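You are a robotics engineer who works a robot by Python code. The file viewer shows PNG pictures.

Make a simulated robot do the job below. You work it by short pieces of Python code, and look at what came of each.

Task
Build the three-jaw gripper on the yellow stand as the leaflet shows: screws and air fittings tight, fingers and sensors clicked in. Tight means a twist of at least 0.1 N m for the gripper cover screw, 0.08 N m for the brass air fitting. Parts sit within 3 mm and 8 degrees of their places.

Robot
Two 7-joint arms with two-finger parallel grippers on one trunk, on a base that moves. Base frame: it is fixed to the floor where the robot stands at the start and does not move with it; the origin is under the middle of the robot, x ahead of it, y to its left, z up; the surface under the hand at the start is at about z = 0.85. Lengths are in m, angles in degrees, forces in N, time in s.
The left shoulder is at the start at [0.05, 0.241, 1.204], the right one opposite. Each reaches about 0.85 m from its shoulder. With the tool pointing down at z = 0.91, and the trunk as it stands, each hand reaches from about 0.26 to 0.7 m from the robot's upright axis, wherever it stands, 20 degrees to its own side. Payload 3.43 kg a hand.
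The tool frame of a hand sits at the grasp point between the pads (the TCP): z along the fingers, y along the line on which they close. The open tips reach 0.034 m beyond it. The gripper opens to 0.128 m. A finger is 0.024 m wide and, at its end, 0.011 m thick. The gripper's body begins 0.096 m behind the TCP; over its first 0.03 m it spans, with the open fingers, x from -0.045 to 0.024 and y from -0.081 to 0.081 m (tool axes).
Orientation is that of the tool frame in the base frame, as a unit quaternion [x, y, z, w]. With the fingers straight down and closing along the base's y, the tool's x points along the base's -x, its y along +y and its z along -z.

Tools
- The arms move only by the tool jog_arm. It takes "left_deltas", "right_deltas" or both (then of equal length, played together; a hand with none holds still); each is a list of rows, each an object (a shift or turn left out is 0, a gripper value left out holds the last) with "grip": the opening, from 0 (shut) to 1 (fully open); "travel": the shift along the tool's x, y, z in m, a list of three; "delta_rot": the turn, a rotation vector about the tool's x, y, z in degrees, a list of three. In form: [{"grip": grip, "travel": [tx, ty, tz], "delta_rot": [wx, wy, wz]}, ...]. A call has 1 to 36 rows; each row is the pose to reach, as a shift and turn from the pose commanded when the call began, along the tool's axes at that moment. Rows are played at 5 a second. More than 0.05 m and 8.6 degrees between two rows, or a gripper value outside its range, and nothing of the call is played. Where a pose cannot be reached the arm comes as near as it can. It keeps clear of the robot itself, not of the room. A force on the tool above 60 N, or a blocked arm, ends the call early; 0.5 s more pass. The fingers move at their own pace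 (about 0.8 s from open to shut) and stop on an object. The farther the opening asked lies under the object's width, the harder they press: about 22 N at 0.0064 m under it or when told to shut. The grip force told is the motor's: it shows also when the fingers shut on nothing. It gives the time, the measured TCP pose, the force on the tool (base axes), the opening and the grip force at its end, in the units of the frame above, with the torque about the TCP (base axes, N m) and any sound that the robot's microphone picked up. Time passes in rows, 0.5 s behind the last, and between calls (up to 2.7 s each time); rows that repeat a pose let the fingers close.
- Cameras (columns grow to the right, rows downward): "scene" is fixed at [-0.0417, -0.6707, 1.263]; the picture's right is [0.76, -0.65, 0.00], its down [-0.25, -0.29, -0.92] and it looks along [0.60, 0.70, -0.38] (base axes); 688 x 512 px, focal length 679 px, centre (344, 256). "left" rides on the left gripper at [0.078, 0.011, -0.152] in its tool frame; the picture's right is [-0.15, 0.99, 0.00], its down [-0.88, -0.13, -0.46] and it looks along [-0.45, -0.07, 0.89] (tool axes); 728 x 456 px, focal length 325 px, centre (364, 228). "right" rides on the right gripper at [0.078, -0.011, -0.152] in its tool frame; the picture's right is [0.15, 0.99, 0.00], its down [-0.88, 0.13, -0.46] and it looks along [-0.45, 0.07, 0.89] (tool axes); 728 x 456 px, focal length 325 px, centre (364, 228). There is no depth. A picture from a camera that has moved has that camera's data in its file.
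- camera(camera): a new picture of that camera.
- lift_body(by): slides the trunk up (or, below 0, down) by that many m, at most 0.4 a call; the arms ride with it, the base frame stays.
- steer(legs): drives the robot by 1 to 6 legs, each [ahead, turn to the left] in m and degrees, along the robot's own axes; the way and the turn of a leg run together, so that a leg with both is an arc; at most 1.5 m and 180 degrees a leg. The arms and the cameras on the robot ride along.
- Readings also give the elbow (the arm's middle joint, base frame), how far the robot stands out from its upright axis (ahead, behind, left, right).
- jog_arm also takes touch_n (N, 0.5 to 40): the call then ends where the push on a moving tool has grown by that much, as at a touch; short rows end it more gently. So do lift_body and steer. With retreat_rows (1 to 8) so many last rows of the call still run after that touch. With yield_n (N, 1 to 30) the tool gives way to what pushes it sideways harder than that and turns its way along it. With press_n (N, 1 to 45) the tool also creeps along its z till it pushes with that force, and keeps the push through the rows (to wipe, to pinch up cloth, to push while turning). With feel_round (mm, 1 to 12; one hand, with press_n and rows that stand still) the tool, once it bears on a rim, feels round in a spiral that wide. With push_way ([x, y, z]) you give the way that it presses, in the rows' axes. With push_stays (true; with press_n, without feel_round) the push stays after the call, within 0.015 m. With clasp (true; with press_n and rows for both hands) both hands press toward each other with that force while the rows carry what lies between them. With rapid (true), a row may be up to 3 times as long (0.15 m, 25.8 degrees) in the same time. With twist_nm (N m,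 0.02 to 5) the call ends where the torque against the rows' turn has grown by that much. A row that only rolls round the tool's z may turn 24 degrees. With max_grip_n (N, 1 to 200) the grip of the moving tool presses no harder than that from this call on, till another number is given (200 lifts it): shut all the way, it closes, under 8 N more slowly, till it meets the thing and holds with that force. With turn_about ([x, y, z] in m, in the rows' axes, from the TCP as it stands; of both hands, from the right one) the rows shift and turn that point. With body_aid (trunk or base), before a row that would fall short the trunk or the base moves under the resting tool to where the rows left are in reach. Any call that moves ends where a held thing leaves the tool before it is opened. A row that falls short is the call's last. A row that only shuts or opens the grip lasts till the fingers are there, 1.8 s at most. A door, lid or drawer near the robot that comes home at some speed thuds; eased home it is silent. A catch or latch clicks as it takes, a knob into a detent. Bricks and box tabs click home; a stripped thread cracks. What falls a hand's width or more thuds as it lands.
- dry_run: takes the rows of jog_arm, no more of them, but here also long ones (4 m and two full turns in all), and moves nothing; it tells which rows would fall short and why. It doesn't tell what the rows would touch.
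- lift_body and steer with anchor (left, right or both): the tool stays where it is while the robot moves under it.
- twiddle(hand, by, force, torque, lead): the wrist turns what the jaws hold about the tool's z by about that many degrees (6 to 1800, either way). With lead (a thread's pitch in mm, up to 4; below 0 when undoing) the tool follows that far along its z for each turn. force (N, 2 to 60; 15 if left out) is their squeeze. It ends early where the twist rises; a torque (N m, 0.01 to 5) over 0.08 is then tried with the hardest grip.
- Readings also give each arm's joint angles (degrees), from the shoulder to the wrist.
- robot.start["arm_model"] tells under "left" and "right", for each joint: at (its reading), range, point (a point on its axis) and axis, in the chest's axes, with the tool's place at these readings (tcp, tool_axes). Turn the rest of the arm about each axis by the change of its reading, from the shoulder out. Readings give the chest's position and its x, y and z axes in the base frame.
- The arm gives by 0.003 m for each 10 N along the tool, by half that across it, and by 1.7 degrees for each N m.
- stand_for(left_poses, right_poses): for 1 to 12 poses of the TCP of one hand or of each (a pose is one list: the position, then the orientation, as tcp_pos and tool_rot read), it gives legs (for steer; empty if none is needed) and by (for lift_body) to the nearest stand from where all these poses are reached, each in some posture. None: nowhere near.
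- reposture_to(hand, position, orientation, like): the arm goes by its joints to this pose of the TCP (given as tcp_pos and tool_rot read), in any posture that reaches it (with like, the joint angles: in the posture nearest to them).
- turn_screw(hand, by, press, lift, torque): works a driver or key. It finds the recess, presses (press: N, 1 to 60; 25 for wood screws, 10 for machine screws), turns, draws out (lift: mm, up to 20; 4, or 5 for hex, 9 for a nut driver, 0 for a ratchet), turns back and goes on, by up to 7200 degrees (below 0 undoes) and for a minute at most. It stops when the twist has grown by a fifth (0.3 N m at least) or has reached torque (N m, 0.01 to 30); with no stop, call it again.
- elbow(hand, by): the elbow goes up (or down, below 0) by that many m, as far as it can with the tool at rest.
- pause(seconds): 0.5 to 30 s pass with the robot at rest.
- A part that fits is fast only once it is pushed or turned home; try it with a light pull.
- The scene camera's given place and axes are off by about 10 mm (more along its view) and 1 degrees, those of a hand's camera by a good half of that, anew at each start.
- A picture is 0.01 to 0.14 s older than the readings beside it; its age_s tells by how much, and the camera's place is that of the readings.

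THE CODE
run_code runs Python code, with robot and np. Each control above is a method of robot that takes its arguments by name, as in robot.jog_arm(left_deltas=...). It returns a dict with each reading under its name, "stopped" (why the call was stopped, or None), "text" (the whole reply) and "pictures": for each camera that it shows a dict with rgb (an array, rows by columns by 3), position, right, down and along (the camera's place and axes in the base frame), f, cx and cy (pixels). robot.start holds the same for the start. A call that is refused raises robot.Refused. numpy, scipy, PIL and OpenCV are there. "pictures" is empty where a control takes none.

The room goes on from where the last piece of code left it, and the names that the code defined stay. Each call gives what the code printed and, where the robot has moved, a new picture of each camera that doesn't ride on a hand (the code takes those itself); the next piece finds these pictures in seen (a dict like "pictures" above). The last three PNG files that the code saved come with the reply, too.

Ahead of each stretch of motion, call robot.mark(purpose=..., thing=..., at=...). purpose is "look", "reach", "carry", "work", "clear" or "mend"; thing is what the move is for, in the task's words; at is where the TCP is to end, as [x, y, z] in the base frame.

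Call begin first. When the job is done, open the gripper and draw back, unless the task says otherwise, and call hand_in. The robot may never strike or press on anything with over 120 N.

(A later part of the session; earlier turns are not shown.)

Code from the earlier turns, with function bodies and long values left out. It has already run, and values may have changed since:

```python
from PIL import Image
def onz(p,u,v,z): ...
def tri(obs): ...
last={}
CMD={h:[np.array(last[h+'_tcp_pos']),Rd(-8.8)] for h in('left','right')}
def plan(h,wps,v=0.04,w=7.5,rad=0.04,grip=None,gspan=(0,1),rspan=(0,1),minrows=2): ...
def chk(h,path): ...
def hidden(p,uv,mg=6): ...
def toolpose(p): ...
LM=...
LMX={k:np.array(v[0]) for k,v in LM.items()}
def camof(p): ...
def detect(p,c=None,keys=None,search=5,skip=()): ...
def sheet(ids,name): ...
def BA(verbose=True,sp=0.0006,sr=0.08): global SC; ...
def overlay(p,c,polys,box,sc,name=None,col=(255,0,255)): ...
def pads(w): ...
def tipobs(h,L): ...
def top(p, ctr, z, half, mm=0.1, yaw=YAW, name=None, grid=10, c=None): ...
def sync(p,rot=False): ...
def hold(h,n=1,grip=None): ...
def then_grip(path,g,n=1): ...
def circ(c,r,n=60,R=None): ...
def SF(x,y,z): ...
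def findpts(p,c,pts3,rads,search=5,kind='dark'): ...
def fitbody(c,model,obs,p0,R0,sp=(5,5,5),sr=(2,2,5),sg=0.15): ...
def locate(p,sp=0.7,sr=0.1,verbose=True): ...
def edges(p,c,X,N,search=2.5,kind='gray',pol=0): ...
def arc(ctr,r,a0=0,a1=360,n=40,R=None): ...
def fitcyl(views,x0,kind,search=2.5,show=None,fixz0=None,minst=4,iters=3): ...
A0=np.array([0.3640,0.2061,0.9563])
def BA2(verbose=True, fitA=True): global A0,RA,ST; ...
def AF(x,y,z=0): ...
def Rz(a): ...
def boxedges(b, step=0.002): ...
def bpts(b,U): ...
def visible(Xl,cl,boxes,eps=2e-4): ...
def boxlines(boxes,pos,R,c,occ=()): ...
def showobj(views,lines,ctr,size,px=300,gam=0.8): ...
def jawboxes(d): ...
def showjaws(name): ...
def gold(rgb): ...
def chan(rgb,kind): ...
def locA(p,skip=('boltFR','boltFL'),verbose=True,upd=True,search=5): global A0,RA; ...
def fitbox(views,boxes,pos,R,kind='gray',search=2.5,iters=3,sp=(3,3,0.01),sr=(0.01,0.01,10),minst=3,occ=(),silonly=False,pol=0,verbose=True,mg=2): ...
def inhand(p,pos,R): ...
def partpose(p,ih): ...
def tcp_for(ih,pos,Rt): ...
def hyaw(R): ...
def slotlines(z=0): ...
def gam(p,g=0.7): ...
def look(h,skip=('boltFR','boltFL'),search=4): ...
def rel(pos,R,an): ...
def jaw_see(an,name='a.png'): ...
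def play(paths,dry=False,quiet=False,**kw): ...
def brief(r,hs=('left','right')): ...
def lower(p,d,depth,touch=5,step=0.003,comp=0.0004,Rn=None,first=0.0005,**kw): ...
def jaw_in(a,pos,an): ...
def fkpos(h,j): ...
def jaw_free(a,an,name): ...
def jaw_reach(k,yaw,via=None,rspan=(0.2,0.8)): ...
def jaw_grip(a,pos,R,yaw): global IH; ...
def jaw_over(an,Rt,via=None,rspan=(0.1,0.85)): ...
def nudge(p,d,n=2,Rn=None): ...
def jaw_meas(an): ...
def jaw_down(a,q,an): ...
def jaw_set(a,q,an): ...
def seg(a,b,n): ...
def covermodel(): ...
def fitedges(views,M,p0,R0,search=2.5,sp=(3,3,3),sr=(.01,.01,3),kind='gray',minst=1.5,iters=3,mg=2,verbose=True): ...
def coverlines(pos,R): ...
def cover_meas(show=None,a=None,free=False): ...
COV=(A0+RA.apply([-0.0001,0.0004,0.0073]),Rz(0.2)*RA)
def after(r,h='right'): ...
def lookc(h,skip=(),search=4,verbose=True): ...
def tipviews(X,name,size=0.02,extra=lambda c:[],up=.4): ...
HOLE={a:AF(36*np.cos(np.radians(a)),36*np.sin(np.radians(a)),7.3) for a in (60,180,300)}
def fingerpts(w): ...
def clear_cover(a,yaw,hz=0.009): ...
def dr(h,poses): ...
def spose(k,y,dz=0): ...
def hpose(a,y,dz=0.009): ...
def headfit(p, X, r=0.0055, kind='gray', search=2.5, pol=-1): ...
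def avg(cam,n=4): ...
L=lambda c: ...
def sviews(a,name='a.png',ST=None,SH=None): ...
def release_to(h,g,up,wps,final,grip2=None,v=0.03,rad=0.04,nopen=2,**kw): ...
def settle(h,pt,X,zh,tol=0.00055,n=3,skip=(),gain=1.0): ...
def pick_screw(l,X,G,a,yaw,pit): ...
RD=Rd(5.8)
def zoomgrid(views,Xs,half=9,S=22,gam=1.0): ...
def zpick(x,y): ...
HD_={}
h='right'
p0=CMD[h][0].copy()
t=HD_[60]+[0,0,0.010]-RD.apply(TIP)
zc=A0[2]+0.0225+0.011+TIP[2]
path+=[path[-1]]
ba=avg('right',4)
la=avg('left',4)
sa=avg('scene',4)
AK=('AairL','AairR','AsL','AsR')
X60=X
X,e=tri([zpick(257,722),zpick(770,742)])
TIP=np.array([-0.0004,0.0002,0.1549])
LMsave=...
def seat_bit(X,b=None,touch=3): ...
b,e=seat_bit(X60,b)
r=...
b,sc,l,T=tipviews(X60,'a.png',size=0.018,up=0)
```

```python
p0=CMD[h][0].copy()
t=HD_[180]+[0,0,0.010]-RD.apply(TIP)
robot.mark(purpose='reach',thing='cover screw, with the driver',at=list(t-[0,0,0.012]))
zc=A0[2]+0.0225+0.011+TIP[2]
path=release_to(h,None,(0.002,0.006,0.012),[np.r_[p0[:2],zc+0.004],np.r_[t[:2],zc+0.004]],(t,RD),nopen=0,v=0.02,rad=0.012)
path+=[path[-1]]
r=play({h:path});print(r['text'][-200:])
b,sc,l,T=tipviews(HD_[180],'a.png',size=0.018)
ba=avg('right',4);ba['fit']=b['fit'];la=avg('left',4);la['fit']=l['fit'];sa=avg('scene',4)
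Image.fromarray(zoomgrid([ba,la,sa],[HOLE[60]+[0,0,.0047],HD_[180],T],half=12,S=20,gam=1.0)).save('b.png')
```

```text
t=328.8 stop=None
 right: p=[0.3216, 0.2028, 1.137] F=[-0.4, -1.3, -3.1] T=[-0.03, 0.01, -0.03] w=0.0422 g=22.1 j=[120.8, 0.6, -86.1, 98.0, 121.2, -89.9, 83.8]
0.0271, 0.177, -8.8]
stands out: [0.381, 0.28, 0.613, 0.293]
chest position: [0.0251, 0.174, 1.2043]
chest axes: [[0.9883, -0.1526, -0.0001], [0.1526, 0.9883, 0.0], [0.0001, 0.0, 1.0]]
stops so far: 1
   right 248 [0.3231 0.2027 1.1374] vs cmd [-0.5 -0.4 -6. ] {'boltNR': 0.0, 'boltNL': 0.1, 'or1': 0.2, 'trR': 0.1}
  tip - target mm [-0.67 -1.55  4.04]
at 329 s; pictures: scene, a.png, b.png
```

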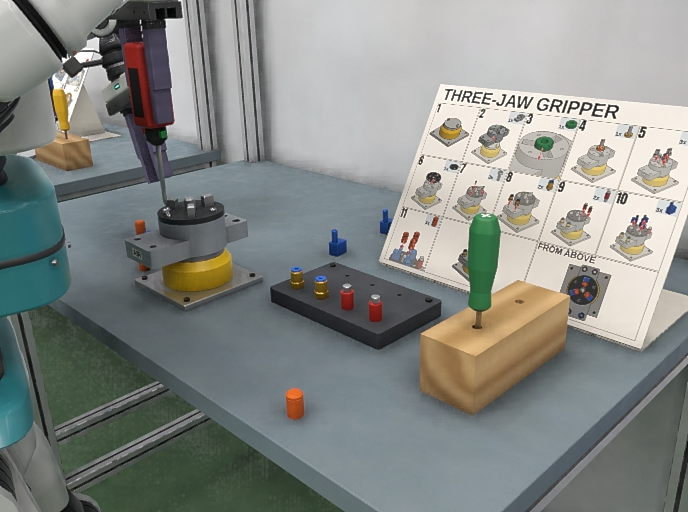

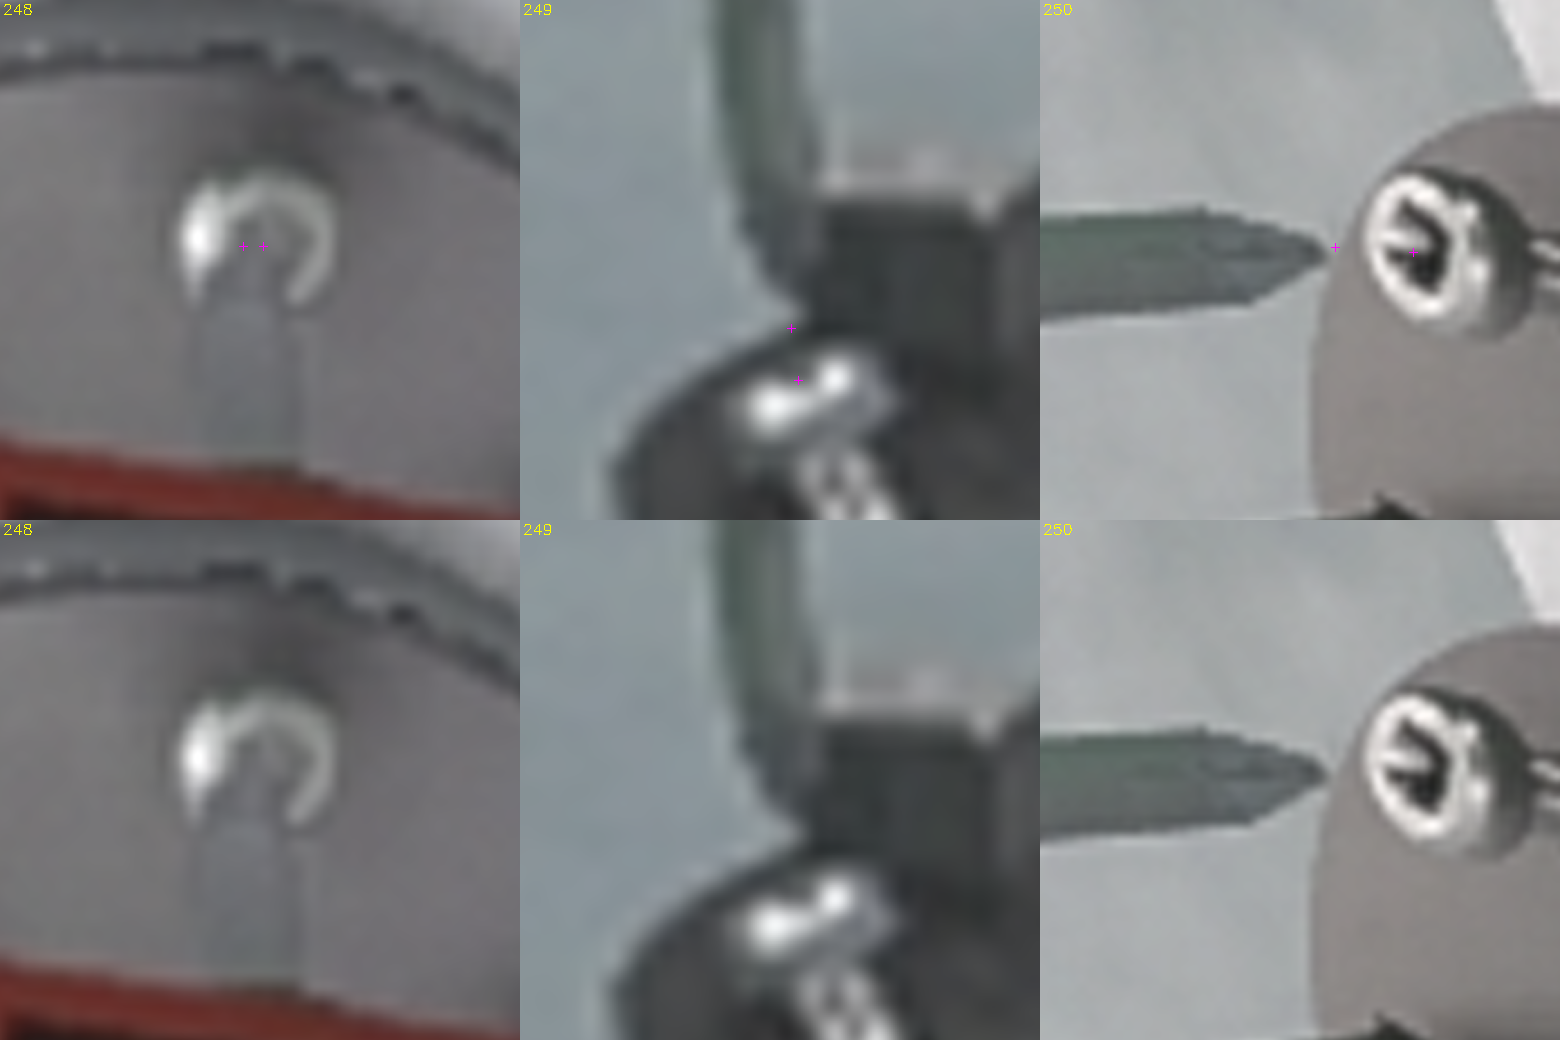

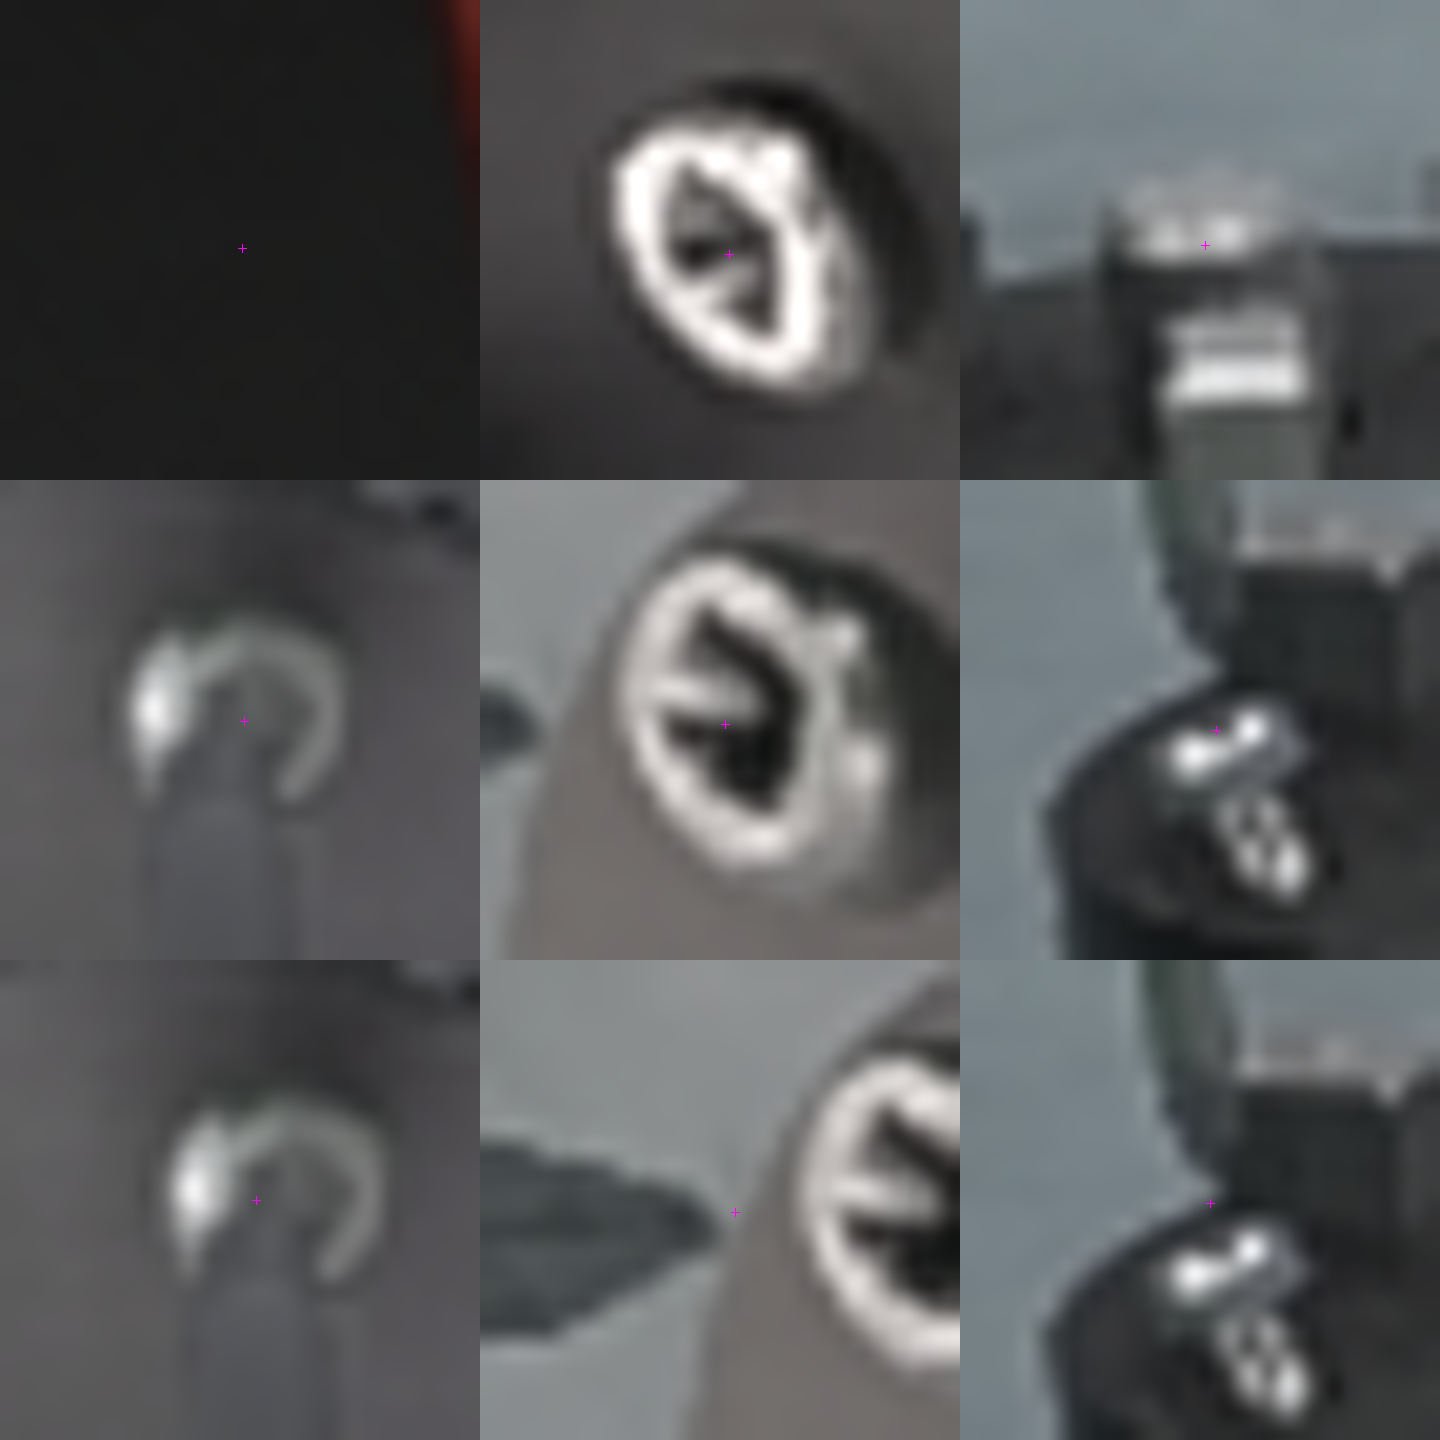

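```python
X180,e=tri([zpick(245,712),zpick(730,710)]);print(np.round((X180-HOLE[180])*1000,2),e)
Xt,e=tri([zpick(258,1200),zpick(722,1226)]);print(b['fit'][1].inv().apply(Xt-b['fit'][0]),e)
TIP=np.array([-0.0006,0.0002,0.1542])
AX180=HOLE[180]+[-0.0006,0.0,0]
robot.mark(purpose='work',thing='cover screw',at=list(AX180+[0,0,0.0025]-RD.apply(TIP)))
b,d=settle(h,TIP,X180,0.002,tol=0.0008,n=2,gain=0.9)
r=lower(b,d*0.5,-d[2]+0.005,touch=2.5,step=0.0012,comp=0.0,first=0.001)
b,sc,l,T=tipviews(X180,'a.png',size=0.018,up=0)
```

```text
[-3.77  0.98 11.38] [array([ 0., -0.]), array([0., 0.])]
[-0.0005  0.0002  0.1544] [array([-0.1,  0.3]), array([-0.1, -0.5])]
   right 263 [0.3231 0.2027 1.1374] vs cmd [-0.5 -0.5 -6. ] {'boltNR': 0.0, 'boltNL': 0.1, 'or1': 0.2, 'trR': 0.0}
  err mm [-0.08 -1.49  5.08]
  nudge mm [ 0.07  1.34 -1.  ]
   right 264 [0.3233 0.2046 1.1351] vs cmd [ 0.1  0.6 -1.3] {'boltNR': 0.1, 'boltNL': 0.1, 'or1': 0.2, 'trR': 0.1}
  err mm [0.13 0.34 2.74]
  shift mm [-0.07 -0.17  0.  ]
t=330.9 stop=None
 right: p=[0.3217, 0.205, 1.1299] F=[0.7, 0.6, -1.8] T=[0.0, -0.05, -0.02] w=0.0422 g=22.3 j=[120.2, 0.3, -86.6, 98.6, 120.4, -89.0, 84.2]
   right 265 [0.323  0.2043 1.1301] vs cmd [-0.2 -0.2  2.8] {'boltNR': 0.1, 'boltNL': 0.0, 'or1': 0.3, 'trR': 0.1}
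  tip - target mm [-0.1   0.19 -2.22]
at 331 s; pictures: scene, a.png
```

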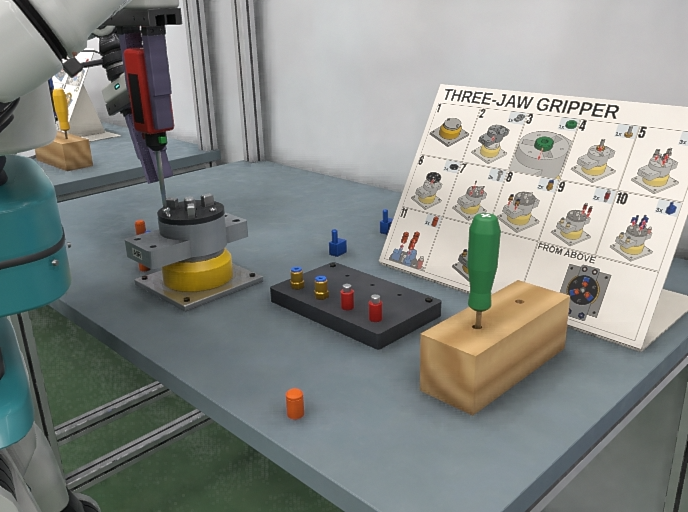

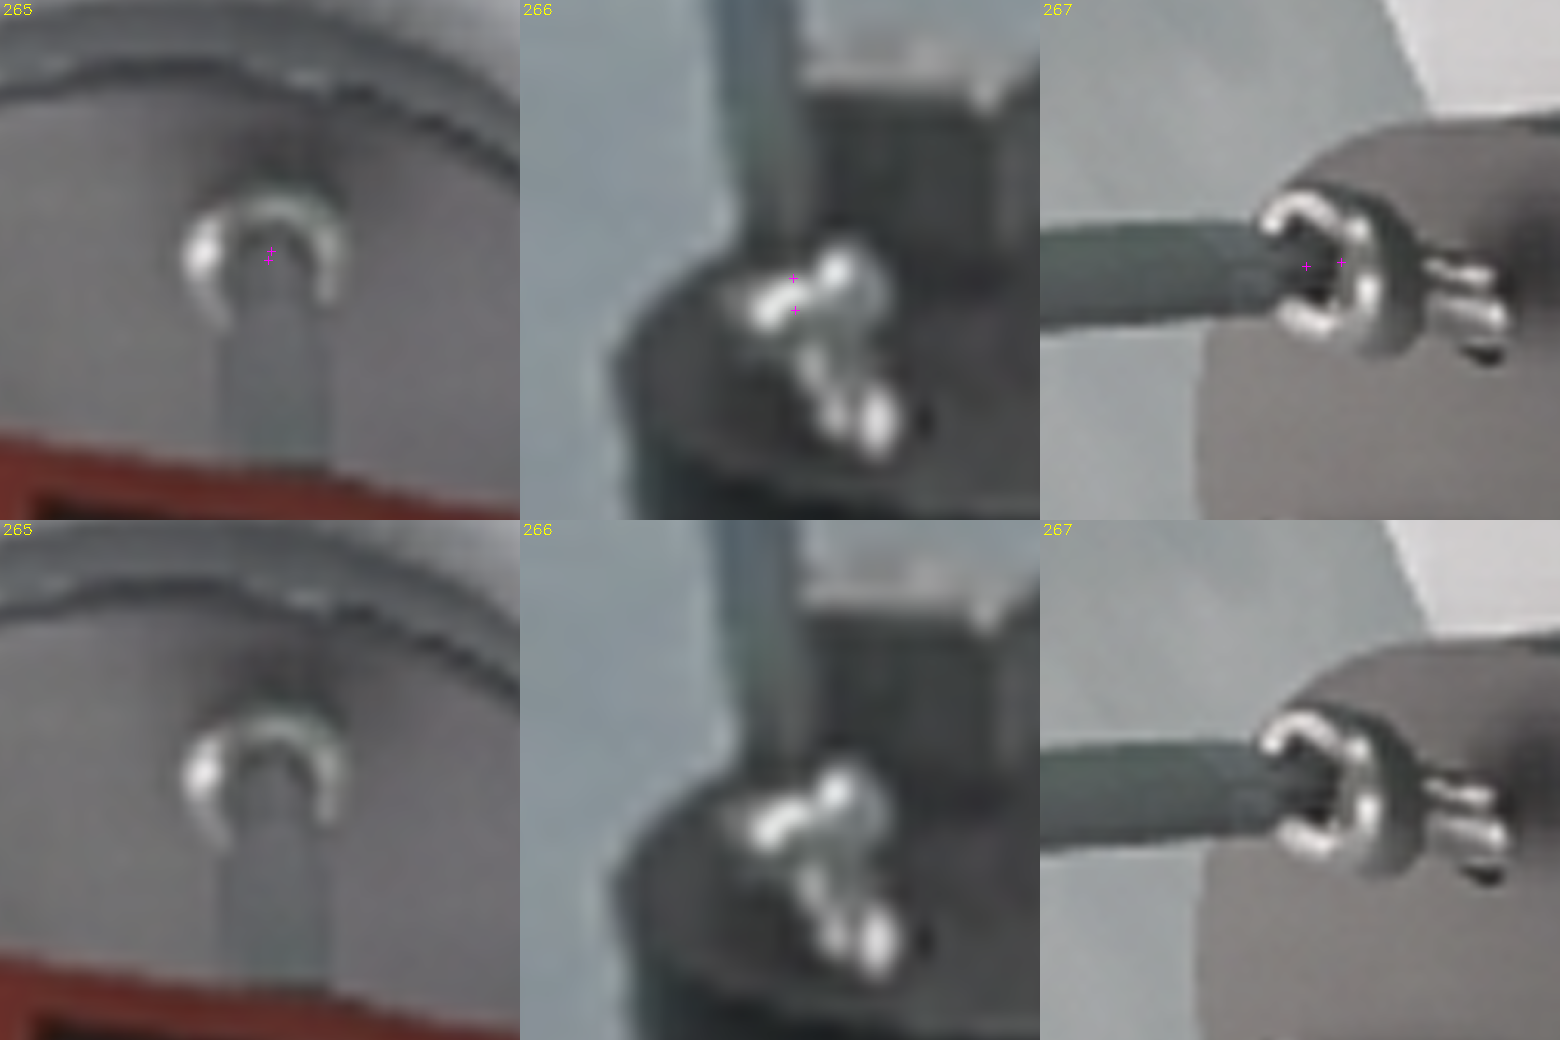

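```python
d=AX180-T;d[2]=0;print(d)
CMD[h][0]=np.r_[b['fit'][0][:2],CMD[h][0][2]];p0=CMD[h][0].copy()
path=[(p0+d*f,CMD[h][1],None) for f in(0.15,0.35,0.55,0.75,0.9,1.05,1.05,1.05)]
r=play({h:path},press_n=3.5)
b,sc,l,T=tipviews(AX180+[0,0,0.0096],'a.png',size=0.018,up=0)
```

```text
[ 0.0033 -0.0012  0.    ]
t=332.7 stop=None
 right: p=[0.3254, 0.2034, 1.1292] F=[-0.8, 0.5, -0.6] T=[0.0, 0.03, 0.01] w=0.0422 g=21.4 j=[119.9, 0.6, -86.8, 98.2, 120.2, -89.3, 83.6]
   right 268 [0.3265 0.2027 1.1298] vs cmd [ 0.1 -0.4  0.6] {'boltNR': 0.1, 'boltNL': 0.1, 'or1': 0.2, 'trR': 0.1}
  tip - target mm [ 0.08 -0.59 -0.74]
at 333 s; pictures: scene, a.png
```

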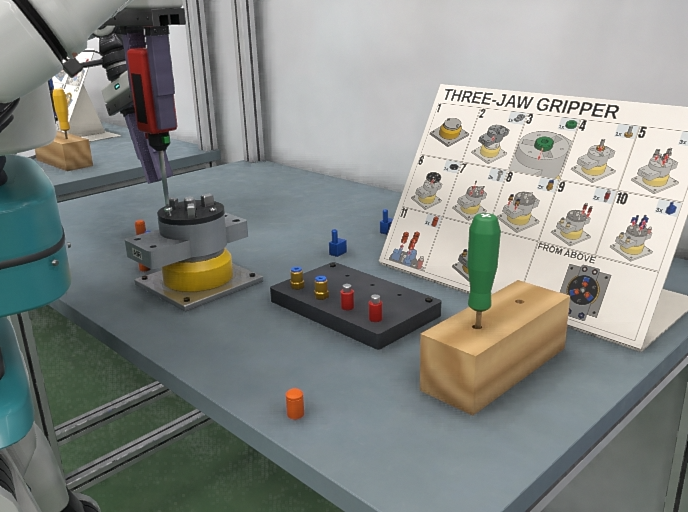

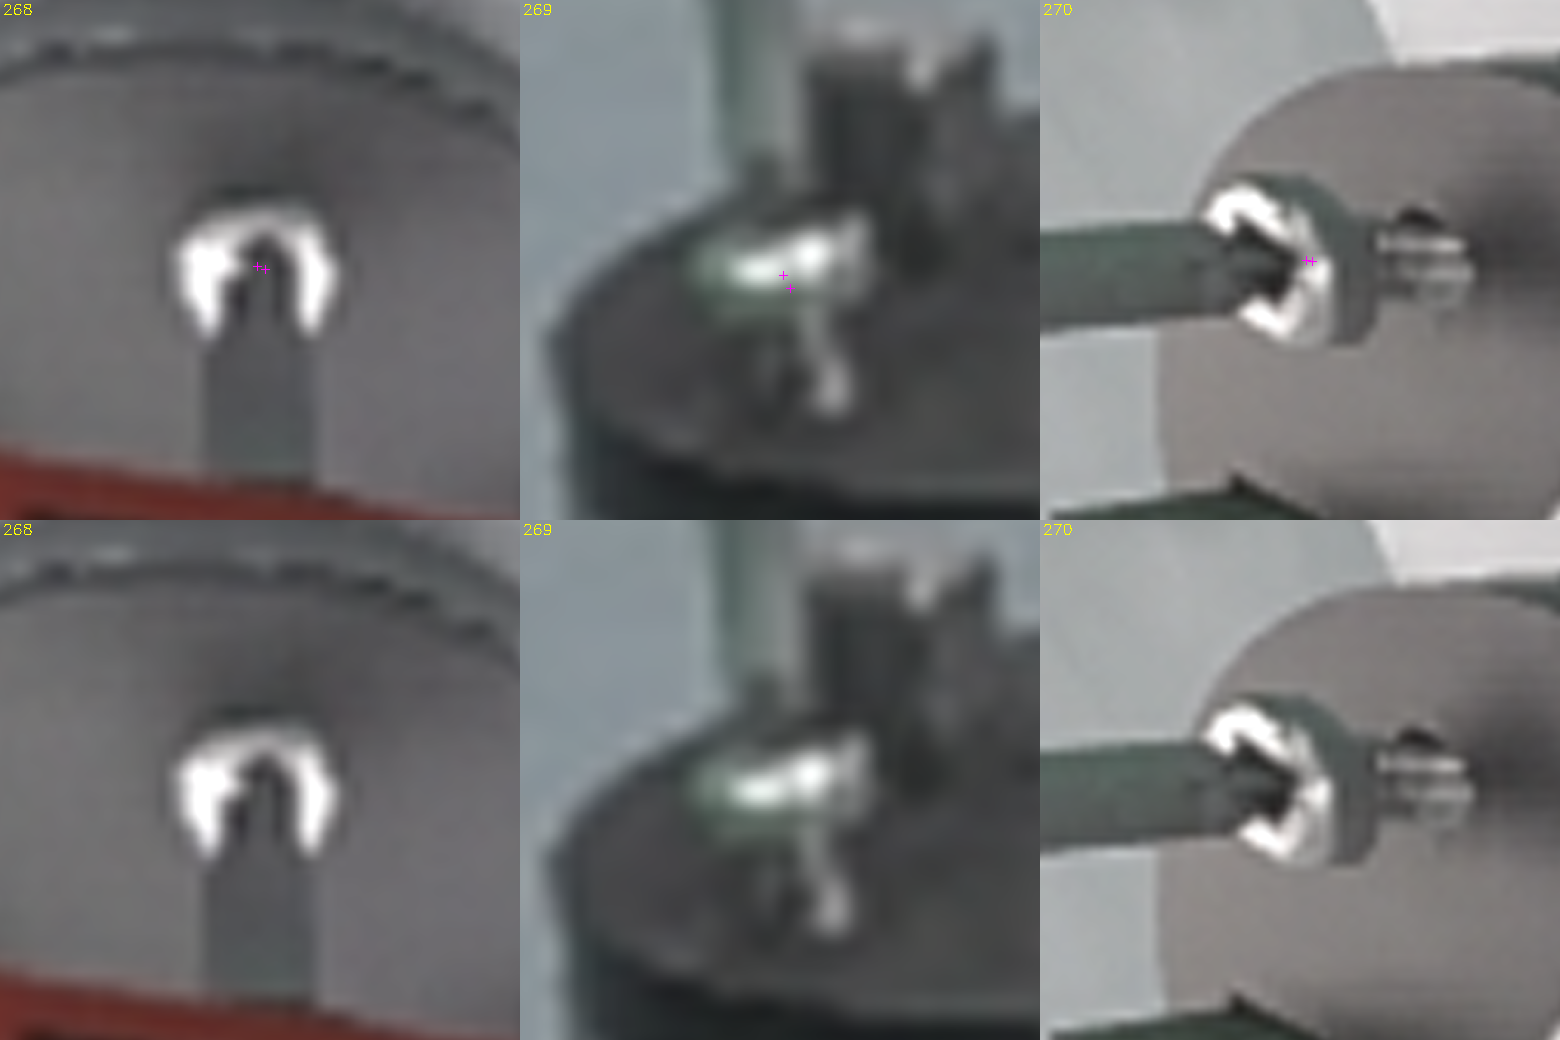

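```python
LM.update(LMsave)
ba=avg('right',4);ba['fit']=b['fit'];la=avg('left',6);la['fit']=l['fit']
for p in(ba,la):
    o=detect(p,keys=AK)
    for k in o:print(p['cam'],k,np.round((onz(camof(p),*o[k],LMX[k][2])-LMX[k])*1000,2))
for k in AK:LM.pop(k)
print(HOLE[180]-AF(-36,0,7.3), T-HOLE[180])
Tp=np.r_[T[:2],HOLE[180][2]]
L=lambda c:[circ(HOLE[180],.0032),circ(Tp,.0025),circ(Tp+[0,0,.0114],.0043)]
Image.fromarray(np.hstack([showobj([la],f,HOLE[180]+[0,0,.005],0.011,px=800,gam=.7) for f in (L,lambda c:[])])).save('a.png')
top(la,HOLE[180],HOLE[180][2],0.008,mm=0.02,name='b.png',grid=1);
```

```text
right AairL [-0.07  0.73  0.  ]
right AairR [-0.62  0.71  0.  ]
left AsL [-0.12 -0.91  0.  ]
left AsR [-0.52 -0.99  0.  ]
[0. 0. 0.] [-0.0005 -0.0006  0.0089]
at 333 s; pictures: a.png, b.png
```

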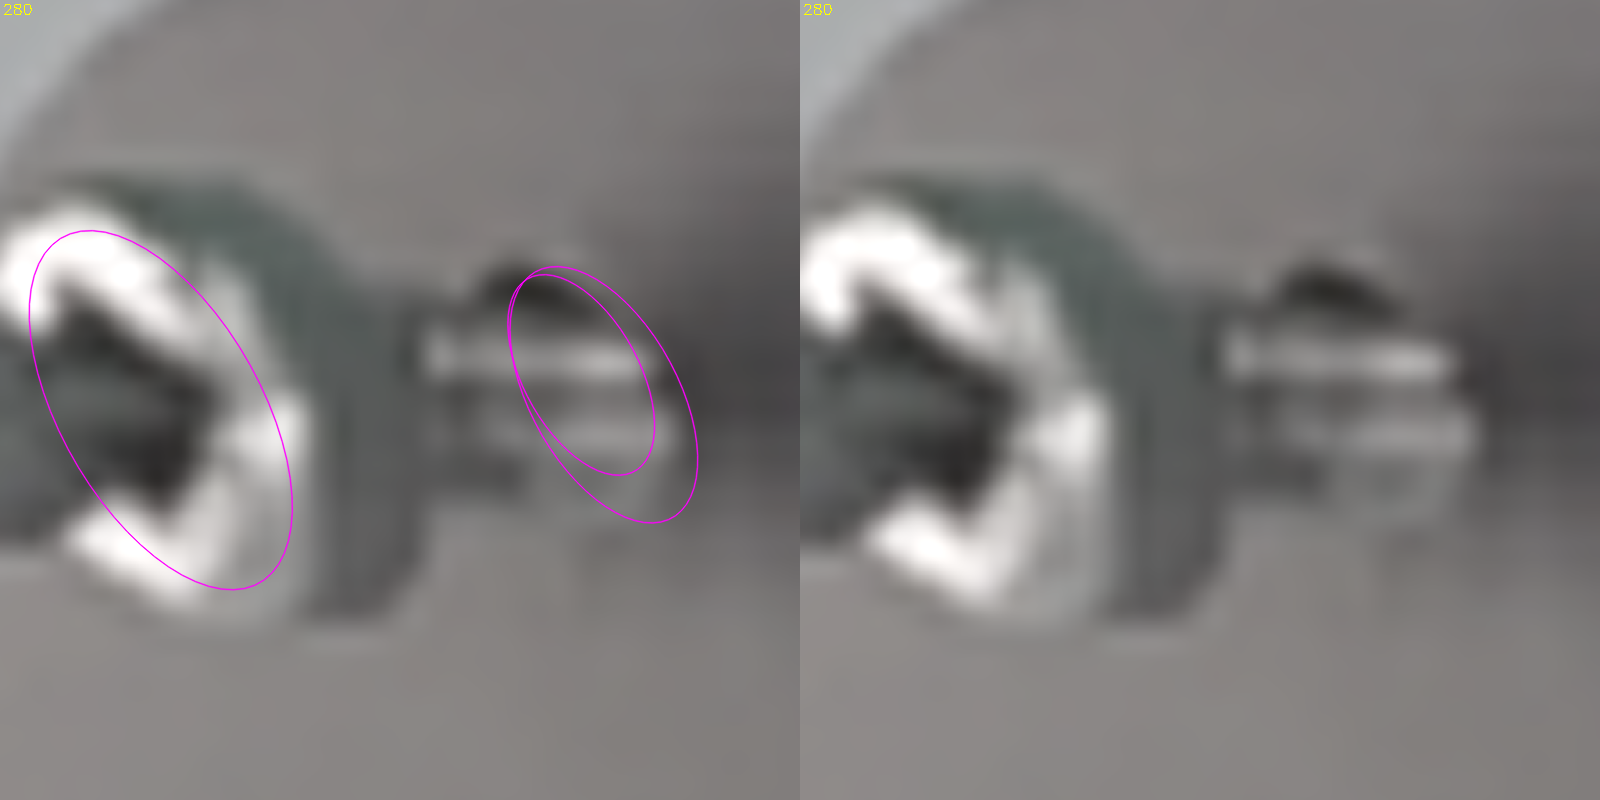

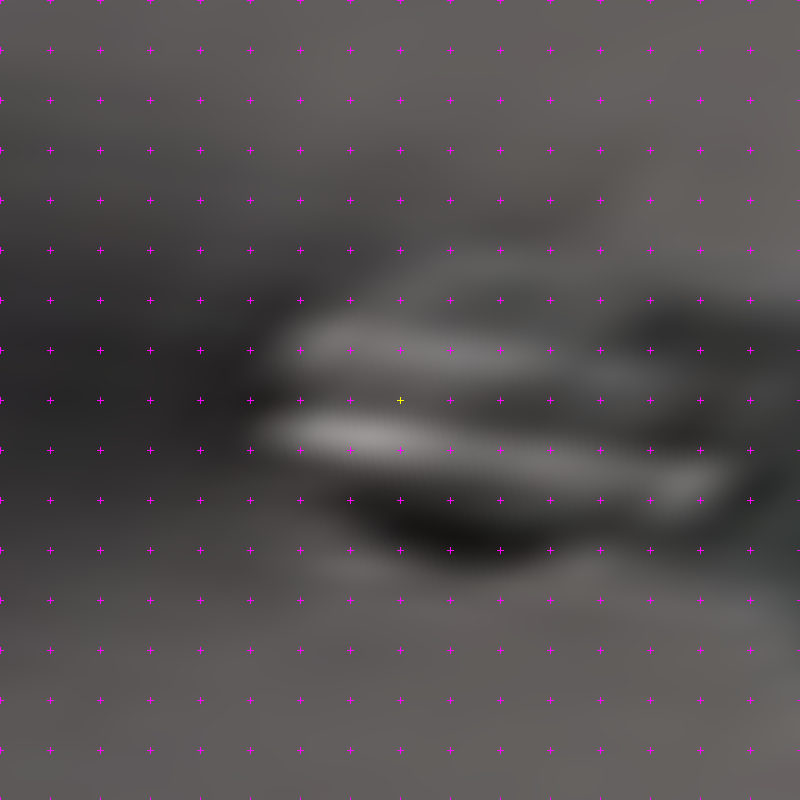

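```python
d=np.array([0.0018,0.0005,0]);p0=CMD[h][0].copy()
path=[(p0+d*f,CMD[h][1],None) for f in(0.3,0.6,0.85,1,1,1,1)]
r=play({h:path},press_n=3.5)
b,sc,l,T=tipviews(AX180+[0,0,0.0096],'a.png',size=0.018,up=0)
```

```text
t=334.3 stop=None
 right: p=[0.3271, 0.2025, 1.1293] F=[0.0, 0.3, 0.1] T=[0.02, 0.04, 0.02] w=0.0422 g=21.9 j=[119.8, 0.5, -86.8, 98.0, 120.1, -89.4, 83.5]
   right 281 [0.3276 0.2029 1.13  ] vs cmd [-0.6 -0.6  0.7] {'boltNR': 0.1, 'boltNL': 0.0, 'or1': 0.2, 'trR': 0.1}
  tip - target mm [ 0.96 -0.2  -0.56]
at 334 s; pictures: scene, a.png
```

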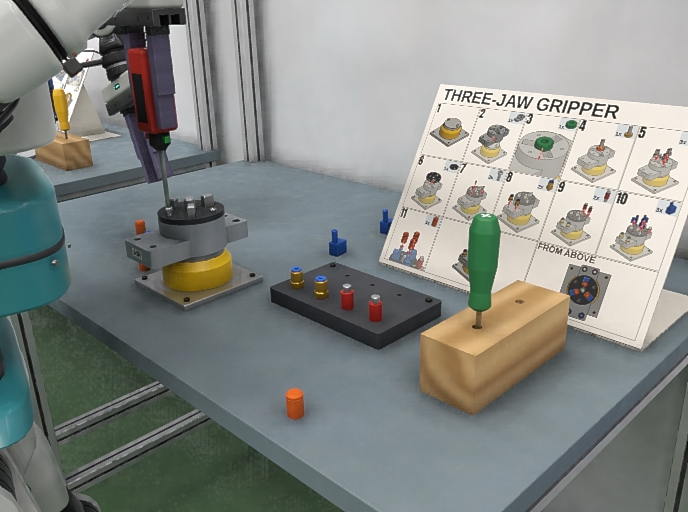

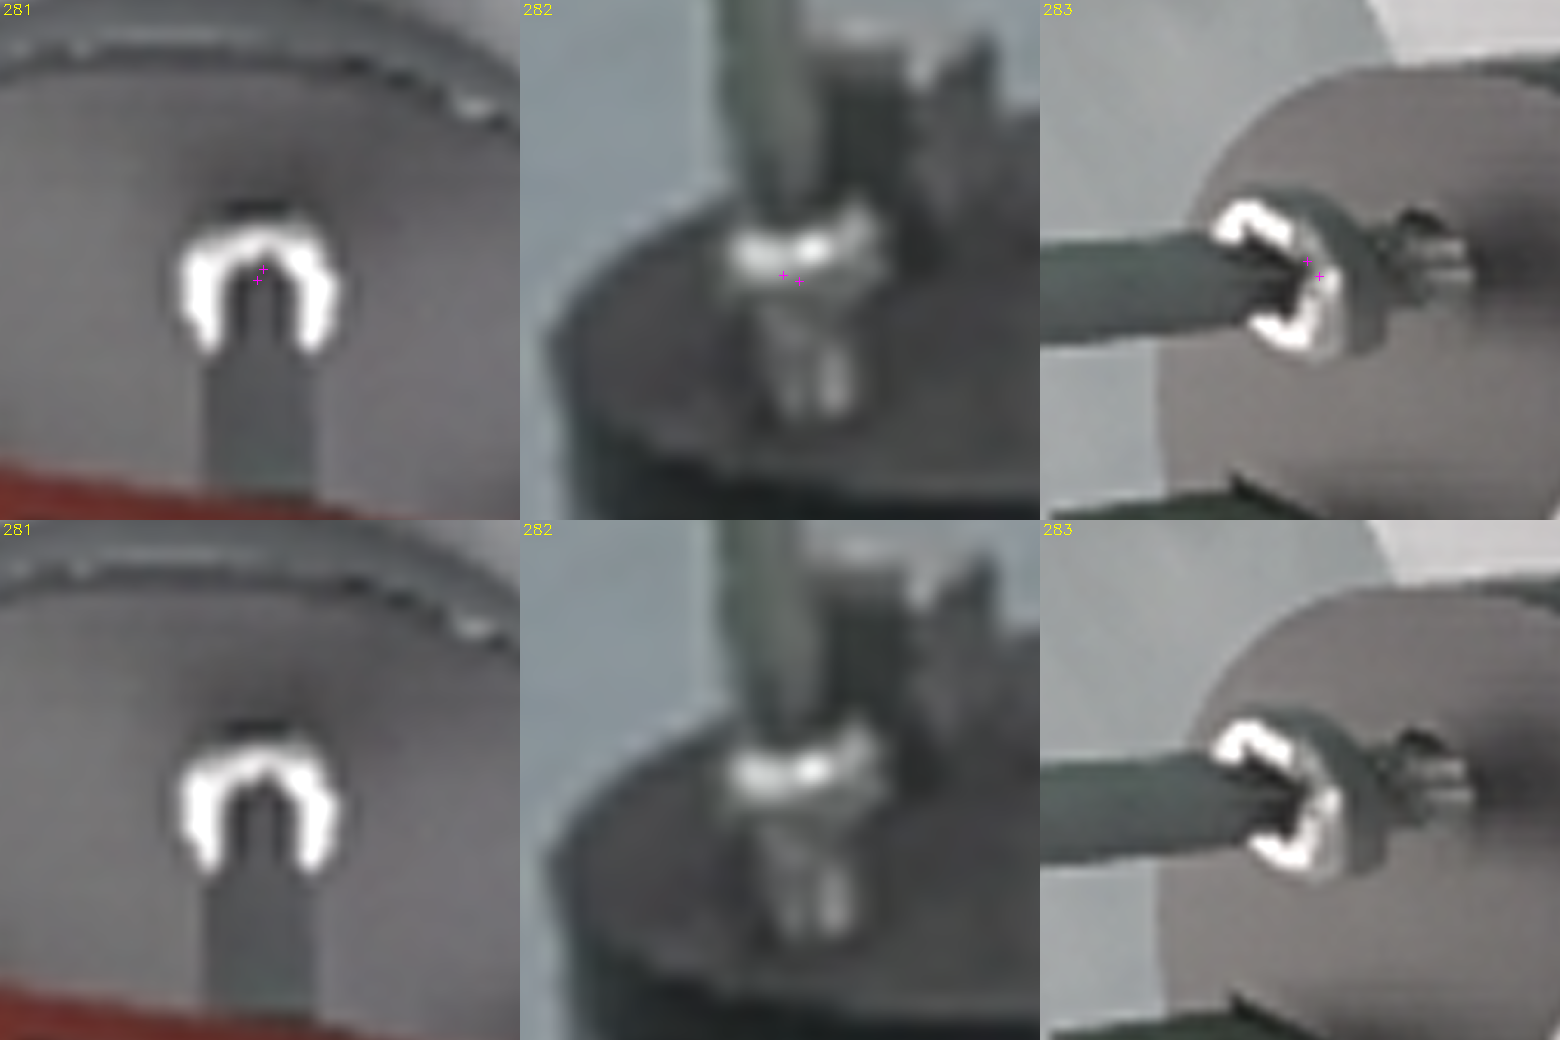

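```python
d=np.array([0.0015,0.0003,0]);p0=CMD[h][0].copy()
path=[(p0+d*f,CMD[h][1],None) for f in(0.35,0.7,1,1,1,1,1)]
r=play({h:path},press_n=3.5)
b,sc,l,T=tipviews(AX180+[0,0,0.0096],'a.png',size=0.018,up=0)
```

```text
t=336.1 stop=None
 right: p=[0.3291, 0.2036, 1.1293] F=[-1.4, -0.5, 2.5] T=[-0.04, 0.13, -0.01] w=0.0422 g=22.4 j=[119.7, 0.4, -86.9, 97.5, 120.1, -89.5, 83.1]
   right 284 [0.3291 0.2031 1.13  ] vs cmd [-0.6 -0.8  0.7] {'boltNR': 0.1, 'boltNL': 0.1, 'or1': 0.3, 'trR': 0.0}
  tip - target mm [ 2.41 -0.11 -0.53]
at 336 s; pictures: scene, a.png
```

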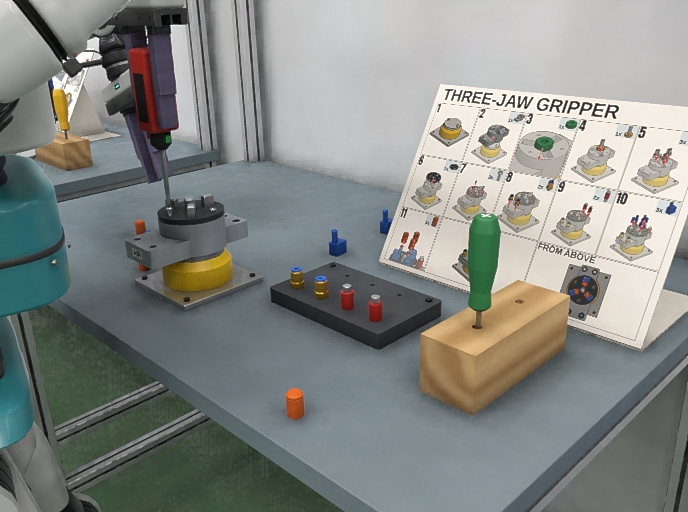

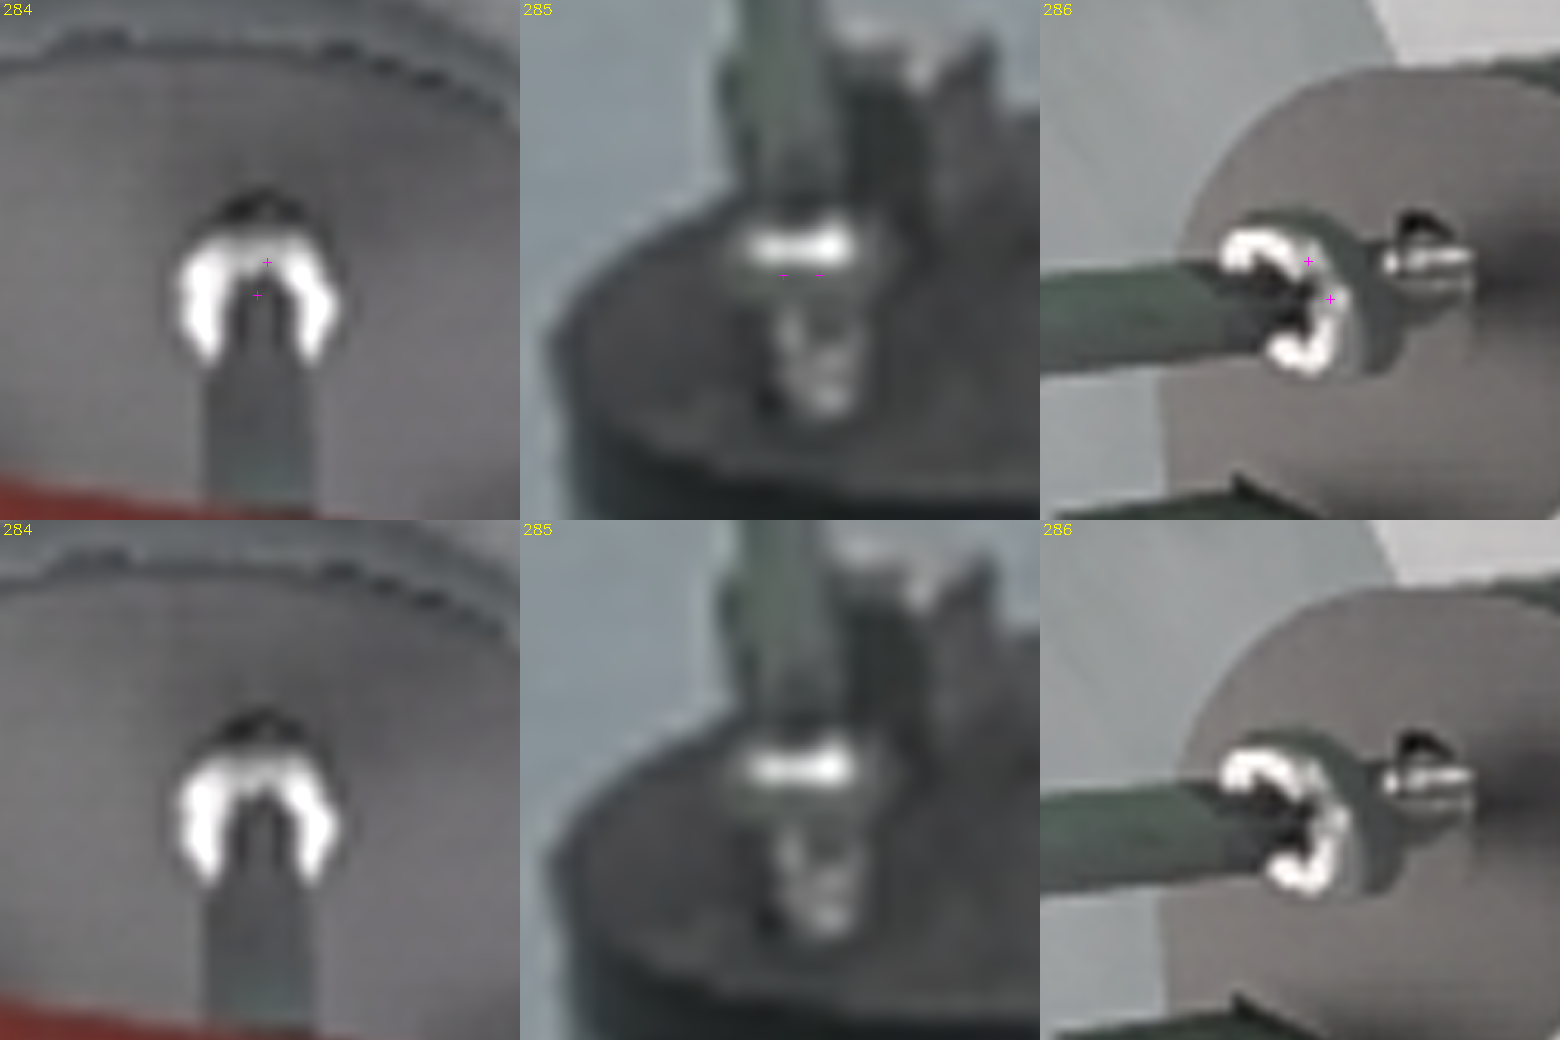

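```python
ba=avg('right',8);ba['fit']=b['fit'];la=avg('left',8);la['fit']=l['fit']
ims=[top(p,HOLE[180],HOLE[180][2],0.008,mm=0.025,yaw=0,grid=1) for p in(ba,la)]
Image.fromarray(np.uint8(255*(np.hstack(ims)/255.)**0.7)).save('a.png')
# cover rim vs housing
ims=[top(p,A0,A0[2]+0.0073,0.052,mm=0.115,yaw=0,grid=0) for p in(ba,la)]
Image.fromarray(np.uint8(255*(np.hstack(ims)/255.)**0.7)).save('b.png')
print(COV)
```

```text
(array([0.363 , 0.2064, 0.9667]), Rotation.from_matrix(array([[ 0.9944, -0.1054,  0.    ],
                            [ 0.1054,  0.9944,  0.    ],
                            [ 0.    ,  0.    ,  1.    ]])))
at 336 s; pictures: a.png, b.png
```

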